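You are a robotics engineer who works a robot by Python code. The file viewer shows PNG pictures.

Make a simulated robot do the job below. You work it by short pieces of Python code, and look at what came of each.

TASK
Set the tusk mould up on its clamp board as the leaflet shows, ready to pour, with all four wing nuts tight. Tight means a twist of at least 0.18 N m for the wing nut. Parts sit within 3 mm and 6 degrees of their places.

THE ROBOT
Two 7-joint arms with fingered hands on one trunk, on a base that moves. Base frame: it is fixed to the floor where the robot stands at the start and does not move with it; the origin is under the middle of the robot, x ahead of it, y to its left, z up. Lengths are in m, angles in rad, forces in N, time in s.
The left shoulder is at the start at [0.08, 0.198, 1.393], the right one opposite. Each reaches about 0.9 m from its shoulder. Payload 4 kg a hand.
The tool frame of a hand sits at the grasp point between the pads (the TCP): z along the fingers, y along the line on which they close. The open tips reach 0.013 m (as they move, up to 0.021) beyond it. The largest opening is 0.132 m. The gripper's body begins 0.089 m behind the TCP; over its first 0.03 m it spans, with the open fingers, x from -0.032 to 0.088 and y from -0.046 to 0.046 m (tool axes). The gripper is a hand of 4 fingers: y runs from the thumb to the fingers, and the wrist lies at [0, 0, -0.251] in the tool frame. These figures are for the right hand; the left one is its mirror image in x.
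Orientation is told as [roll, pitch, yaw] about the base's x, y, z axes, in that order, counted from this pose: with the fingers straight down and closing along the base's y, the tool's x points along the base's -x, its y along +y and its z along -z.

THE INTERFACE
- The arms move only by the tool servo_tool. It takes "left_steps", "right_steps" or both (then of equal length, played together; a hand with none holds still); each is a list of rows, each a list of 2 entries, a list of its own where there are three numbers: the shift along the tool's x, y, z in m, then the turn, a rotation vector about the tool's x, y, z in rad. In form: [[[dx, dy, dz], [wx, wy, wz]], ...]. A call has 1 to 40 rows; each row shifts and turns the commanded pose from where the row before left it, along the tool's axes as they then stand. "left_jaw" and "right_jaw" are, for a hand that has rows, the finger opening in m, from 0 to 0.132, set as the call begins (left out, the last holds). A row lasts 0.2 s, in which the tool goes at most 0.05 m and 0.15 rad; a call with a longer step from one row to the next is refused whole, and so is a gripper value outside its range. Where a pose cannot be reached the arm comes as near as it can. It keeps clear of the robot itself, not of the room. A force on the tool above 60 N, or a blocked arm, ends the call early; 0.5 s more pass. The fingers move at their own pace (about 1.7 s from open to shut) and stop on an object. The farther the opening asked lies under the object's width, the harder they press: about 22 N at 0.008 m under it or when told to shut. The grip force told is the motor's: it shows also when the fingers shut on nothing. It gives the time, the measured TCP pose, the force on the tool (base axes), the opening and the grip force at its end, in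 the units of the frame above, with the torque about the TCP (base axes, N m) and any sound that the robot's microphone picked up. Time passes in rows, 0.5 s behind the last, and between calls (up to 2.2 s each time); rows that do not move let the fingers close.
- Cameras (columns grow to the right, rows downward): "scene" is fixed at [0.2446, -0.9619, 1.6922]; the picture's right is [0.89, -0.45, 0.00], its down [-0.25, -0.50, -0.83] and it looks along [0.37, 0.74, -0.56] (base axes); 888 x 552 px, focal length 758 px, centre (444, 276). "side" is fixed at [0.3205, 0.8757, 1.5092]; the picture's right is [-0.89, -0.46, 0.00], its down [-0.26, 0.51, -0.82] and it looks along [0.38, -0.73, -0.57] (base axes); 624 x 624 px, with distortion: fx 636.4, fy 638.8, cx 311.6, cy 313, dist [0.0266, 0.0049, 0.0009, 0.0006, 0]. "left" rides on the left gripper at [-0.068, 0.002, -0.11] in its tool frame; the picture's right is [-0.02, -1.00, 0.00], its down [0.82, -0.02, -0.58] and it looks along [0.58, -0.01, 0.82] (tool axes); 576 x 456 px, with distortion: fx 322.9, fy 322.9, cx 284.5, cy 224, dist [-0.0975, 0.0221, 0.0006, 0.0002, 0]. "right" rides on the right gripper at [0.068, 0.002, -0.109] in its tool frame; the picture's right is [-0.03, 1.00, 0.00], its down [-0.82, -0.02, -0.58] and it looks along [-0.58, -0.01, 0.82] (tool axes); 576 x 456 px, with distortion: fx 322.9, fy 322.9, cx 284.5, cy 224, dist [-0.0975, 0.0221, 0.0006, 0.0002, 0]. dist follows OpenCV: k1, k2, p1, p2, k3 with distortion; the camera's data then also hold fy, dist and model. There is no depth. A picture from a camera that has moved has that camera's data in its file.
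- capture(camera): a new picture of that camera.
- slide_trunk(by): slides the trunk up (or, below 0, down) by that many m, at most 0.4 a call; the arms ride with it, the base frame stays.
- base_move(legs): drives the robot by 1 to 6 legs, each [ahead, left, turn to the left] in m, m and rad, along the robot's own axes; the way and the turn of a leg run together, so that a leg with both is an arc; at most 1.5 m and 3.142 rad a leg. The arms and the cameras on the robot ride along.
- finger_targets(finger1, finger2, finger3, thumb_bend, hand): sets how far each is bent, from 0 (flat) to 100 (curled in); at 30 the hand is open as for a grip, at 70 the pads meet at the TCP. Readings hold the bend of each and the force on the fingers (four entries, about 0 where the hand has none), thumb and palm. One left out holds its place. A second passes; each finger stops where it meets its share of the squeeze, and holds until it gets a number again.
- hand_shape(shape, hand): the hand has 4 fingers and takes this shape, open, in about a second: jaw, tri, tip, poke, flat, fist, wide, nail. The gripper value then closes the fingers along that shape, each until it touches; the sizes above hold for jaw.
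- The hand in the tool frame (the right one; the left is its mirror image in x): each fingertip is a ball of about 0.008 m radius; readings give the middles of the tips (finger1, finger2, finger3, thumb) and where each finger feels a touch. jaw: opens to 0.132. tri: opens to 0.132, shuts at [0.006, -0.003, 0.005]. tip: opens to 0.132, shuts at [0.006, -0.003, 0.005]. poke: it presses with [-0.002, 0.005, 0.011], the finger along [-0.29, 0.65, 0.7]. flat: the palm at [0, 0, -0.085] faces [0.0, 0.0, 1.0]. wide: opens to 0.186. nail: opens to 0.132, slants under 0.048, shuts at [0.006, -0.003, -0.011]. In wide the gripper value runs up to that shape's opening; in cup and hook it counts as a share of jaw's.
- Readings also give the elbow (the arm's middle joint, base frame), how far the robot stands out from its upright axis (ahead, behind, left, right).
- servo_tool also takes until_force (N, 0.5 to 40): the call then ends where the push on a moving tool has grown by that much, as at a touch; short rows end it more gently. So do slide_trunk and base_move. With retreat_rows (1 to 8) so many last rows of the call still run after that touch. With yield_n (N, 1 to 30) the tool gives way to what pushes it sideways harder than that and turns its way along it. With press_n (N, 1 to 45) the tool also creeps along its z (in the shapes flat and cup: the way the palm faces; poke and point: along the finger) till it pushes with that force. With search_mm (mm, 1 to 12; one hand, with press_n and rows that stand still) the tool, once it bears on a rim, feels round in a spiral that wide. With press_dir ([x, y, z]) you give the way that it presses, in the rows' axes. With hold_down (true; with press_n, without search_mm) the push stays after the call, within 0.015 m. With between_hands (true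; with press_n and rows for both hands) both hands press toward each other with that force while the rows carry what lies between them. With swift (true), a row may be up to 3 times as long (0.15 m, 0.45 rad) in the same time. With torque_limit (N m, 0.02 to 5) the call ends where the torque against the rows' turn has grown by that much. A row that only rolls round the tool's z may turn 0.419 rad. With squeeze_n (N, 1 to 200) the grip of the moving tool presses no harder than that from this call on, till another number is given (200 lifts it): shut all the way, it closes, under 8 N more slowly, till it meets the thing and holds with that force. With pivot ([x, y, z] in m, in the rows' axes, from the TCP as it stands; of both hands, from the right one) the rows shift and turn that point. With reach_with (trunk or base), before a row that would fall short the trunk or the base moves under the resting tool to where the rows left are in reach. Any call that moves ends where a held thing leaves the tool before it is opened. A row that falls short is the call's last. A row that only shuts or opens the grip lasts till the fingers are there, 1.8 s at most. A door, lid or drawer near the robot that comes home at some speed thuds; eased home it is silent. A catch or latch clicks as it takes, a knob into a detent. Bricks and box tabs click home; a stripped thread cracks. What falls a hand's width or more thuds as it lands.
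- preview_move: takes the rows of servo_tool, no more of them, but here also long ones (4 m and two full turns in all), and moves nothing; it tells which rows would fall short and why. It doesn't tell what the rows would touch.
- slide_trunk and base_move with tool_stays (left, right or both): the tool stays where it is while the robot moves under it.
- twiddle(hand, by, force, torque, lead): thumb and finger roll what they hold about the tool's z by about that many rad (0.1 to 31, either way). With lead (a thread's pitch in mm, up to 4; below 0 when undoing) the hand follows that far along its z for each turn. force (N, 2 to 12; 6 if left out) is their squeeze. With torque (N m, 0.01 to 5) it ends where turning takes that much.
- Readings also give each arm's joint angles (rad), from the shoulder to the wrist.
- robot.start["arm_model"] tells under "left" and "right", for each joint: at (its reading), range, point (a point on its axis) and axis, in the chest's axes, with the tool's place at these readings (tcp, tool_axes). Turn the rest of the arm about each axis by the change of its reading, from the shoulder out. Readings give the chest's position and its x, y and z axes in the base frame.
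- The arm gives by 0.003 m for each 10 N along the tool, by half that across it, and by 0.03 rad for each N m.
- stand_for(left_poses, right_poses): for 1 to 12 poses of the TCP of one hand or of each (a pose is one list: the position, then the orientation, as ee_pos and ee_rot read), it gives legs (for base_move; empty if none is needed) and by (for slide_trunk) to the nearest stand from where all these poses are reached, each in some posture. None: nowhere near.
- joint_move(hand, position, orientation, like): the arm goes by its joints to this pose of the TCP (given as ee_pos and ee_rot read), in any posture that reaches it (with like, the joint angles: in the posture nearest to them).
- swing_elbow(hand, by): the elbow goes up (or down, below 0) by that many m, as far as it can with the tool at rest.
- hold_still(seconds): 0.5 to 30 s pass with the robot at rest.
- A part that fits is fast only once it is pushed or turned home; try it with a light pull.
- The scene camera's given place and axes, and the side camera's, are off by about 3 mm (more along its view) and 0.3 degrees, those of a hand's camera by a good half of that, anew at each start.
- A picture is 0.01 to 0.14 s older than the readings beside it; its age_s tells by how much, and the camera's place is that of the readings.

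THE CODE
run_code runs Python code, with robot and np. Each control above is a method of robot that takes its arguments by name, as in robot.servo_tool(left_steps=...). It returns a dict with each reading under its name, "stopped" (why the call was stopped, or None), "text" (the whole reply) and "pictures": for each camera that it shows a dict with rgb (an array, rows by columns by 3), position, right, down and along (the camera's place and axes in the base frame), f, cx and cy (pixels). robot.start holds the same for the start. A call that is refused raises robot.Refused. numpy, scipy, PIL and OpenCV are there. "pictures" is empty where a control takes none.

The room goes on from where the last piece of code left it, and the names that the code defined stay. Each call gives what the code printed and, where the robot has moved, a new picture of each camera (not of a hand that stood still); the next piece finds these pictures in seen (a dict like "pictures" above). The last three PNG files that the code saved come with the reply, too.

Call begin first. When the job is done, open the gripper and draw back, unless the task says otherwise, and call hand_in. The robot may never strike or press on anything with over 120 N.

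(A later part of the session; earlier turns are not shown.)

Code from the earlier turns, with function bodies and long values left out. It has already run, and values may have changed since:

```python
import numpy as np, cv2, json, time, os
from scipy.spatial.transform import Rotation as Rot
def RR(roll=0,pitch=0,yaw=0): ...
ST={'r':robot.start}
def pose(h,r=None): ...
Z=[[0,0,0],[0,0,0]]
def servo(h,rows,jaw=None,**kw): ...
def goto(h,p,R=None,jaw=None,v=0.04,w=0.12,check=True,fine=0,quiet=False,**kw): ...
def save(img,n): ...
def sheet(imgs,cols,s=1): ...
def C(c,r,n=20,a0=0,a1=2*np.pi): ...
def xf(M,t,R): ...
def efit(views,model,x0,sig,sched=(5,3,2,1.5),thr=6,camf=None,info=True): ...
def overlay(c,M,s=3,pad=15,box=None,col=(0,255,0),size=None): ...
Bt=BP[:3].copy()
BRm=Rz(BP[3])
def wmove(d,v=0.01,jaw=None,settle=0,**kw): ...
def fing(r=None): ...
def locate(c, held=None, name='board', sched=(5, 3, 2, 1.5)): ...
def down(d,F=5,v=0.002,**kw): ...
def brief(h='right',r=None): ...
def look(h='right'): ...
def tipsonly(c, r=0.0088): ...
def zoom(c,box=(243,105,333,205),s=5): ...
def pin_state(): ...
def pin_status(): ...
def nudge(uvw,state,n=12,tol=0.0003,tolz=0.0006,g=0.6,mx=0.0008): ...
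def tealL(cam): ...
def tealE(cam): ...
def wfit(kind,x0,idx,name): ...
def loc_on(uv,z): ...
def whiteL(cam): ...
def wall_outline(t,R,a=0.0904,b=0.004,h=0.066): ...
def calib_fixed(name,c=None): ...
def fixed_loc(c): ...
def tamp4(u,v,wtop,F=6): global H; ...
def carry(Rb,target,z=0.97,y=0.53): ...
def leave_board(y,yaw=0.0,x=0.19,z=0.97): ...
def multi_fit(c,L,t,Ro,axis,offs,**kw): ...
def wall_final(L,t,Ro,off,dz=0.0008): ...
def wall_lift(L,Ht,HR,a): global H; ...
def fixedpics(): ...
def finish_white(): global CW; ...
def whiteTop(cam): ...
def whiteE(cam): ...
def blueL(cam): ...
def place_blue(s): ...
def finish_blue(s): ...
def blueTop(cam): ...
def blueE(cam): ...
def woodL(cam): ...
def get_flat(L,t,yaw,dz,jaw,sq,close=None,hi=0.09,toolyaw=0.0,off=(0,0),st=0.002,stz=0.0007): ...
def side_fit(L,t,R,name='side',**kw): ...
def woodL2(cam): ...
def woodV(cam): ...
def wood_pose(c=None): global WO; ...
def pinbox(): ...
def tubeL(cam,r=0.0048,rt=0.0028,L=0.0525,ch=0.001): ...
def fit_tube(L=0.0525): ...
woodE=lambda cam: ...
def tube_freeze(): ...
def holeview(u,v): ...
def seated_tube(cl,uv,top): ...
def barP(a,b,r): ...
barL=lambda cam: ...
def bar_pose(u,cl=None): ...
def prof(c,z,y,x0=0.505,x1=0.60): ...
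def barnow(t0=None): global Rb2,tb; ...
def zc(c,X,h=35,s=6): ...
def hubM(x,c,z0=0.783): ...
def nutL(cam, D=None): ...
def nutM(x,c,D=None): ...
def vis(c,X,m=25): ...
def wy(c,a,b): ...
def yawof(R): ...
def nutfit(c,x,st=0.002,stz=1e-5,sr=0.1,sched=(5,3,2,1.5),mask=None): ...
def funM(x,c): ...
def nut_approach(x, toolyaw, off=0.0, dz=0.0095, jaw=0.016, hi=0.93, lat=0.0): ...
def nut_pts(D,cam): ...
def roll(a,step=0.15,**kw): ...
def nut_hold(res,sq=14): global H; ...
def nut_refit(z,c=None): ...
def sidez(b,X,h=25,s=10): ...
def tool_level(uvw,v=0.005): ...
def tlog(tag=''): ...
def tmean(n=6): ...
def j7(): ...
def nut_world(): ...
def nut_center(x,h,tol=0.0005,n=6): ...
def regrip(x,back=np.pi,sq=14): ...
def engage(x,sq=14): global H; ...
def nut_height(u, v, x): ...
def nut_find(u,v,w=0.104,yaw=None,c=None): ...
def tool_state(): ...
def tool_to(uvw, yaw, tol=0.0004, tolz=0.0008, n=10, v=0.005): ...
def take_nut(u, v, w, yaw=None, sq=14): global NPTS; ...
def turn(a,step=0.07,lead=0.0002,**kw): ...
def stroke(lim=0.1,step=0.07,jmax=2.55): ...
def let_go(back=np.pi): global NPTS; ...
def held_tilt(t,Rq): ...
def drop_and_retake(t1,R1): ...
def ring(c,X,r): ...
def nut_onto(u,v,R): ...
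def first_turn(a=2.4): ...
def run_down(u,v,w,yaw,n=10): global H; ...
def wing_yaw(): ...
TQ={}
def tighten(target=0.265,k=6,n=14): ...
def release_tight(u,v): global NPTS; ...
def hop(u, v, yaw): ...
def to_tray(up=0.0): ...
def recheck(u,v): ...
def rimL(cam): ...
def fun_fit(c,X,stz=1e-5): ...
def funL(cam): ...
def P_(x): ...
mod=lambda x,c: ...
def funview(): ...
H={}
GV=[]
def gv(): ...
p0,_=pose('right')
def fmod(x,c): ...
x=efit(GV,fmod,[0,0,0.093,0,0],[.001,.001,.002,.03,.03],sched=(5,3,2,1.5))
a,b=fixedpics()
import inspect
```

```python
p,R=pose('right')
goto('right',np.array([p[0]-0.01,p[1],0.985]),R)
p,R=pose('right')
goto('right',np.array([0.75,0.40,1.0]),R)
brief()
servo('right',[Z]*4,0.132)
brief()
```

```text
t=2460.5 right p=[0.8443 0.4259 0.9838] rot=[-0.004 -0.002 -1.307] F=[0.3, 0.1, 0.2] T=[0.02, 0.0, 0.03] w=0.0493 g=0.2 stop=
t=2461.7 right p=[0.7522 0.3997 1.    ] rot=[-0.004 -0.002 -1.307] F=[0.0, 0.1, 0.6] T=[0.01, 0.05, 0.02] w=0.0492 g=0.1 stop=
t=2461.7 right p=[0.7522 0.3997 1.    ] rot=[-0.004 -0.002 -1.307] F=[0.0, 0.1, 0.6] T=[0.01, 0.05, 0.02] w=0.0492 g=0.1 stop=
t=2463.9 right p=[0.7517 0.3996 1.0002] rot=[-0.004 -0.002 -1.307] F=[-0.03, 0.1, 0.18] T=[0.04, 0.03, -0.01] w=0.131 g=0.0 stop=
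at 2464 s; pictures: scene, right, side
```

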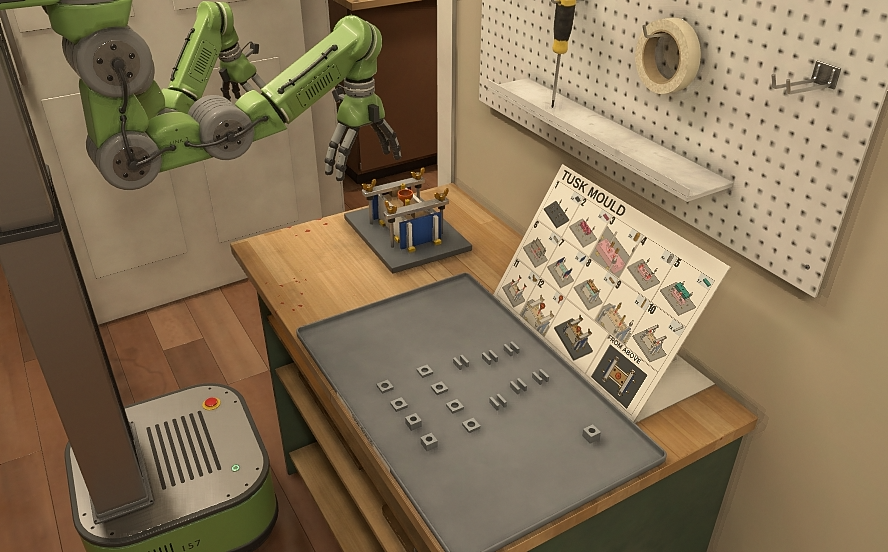

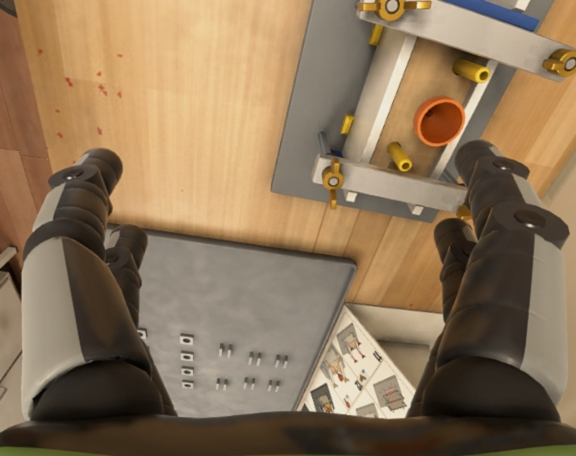

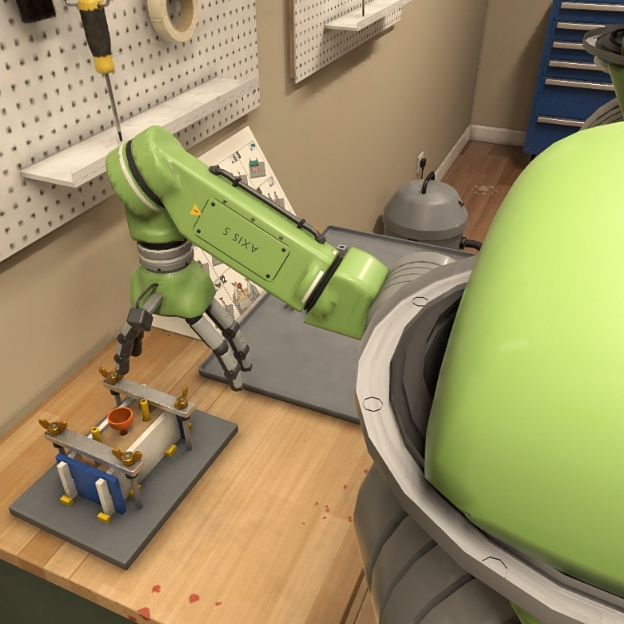

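```python
r=robot.base_move(legs=[[-0.13,0,0]])
print(r['stopped']); print(r['text'][:500])
r=robot.hold_still(seconds=3)
a,b=fixedpics()
save(sheet([zoom(a,(340,160,480,280),5),zoom(b,(10,360,250,570),3)],2),'b.png')
save(zoom(a,(490,160,740,420),4),'a.png')
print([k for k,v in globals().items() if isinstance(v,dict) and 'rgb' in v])
import os; print(os.listdir('.'))
```

```text
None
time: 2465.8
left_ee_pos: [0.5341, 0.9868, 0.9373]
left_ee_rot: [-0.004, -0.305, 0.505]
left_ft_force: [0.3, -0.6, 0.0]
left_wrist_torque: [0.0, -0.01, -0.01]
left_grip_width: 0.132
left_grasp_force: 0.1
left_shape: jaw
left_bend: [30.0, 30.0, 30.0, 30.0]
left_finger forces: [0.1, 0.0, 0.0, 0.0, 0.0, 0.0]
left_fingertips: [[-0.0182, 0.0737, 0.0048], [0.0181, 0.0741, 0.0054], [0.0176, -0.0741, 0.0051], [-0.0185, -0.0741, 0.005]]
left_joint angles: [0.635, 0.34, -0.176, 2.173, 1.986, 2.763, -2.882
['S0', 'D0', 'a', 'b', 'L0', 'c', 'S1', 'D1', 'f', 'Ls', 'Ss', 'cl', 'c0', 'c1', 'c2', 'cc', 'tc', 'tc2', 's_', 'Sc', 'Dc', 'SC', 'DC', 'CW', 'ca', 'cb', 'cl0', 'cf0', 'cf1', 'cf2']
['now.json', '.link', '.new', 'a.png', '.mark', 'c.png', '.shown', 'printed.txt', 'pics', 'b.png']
at 2469 s; pictures: scene, right, left, side, b.png, a.png
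```

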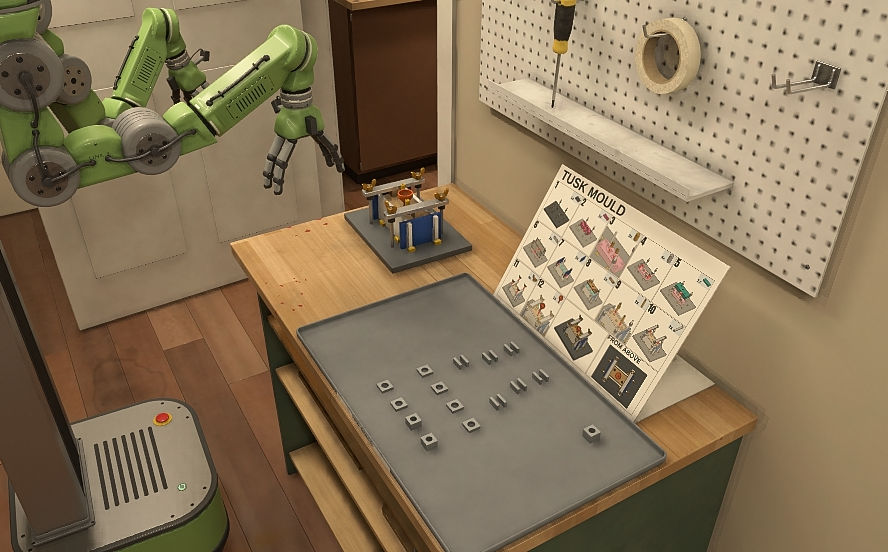

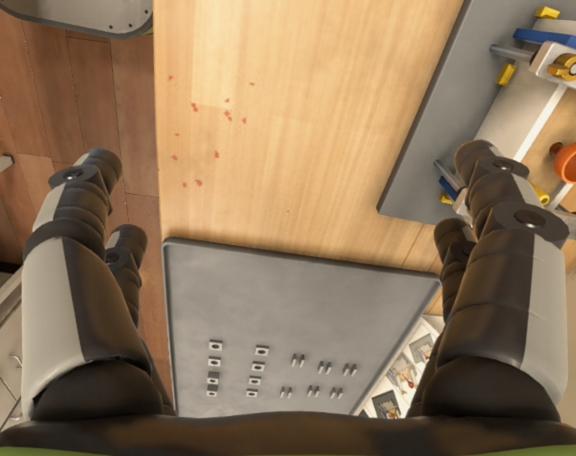

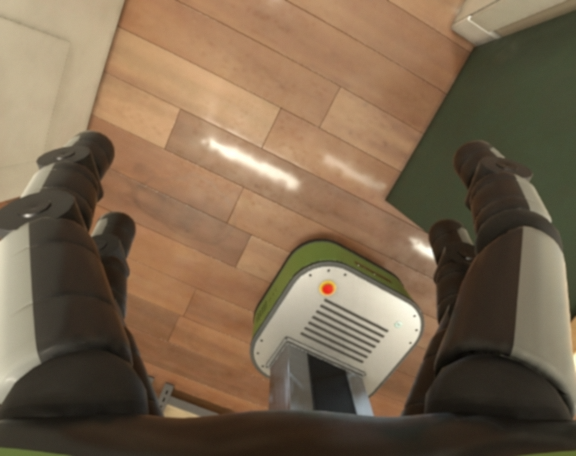

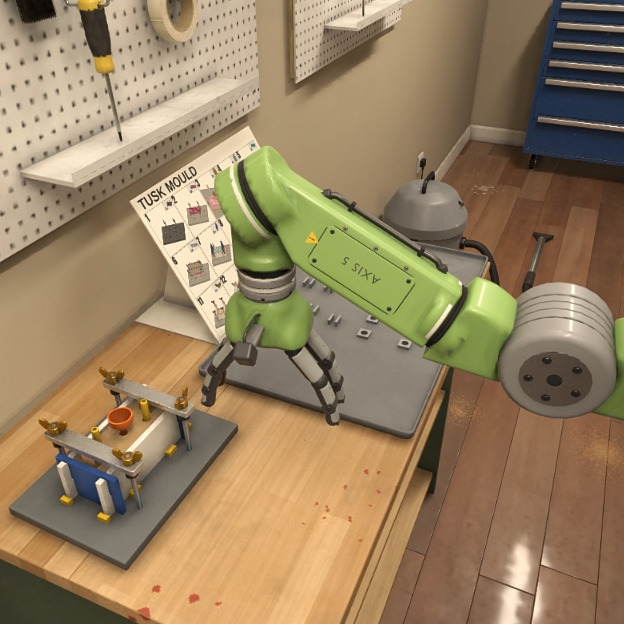

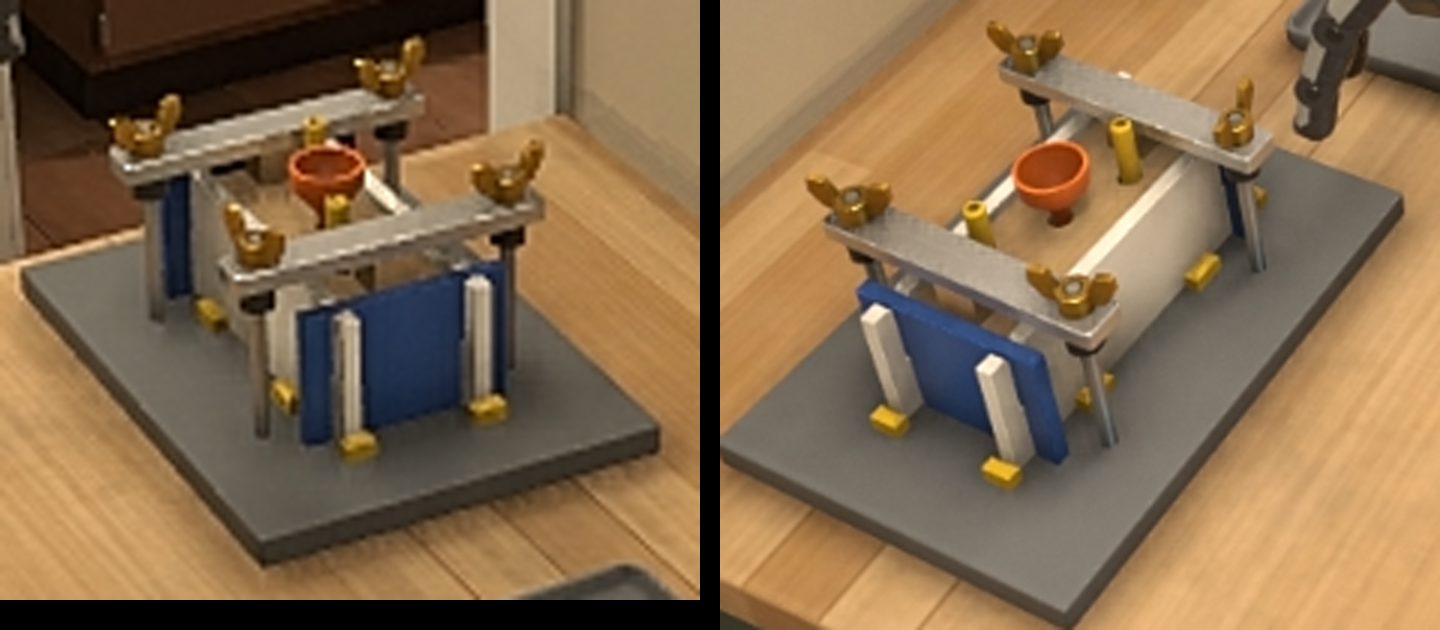

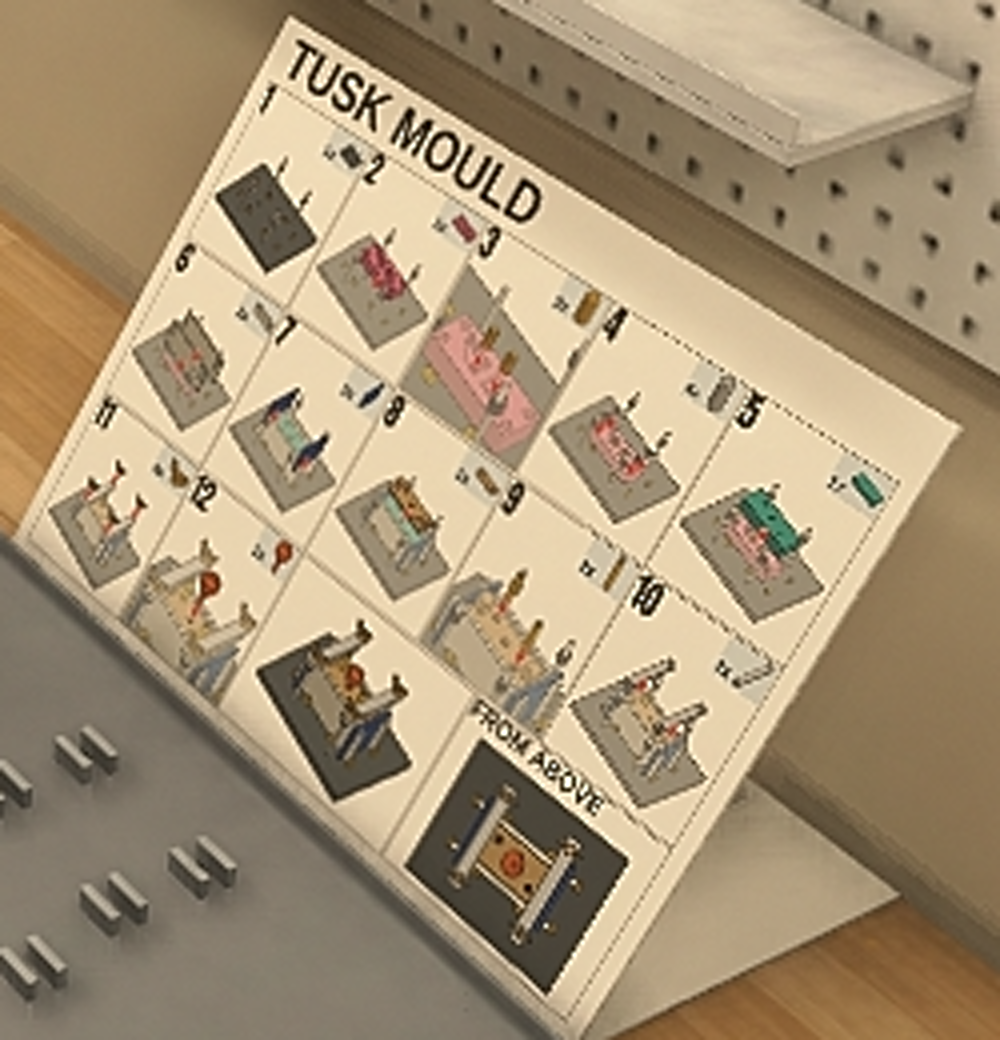

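Request:
hand_in()

```text
Handed in.
```

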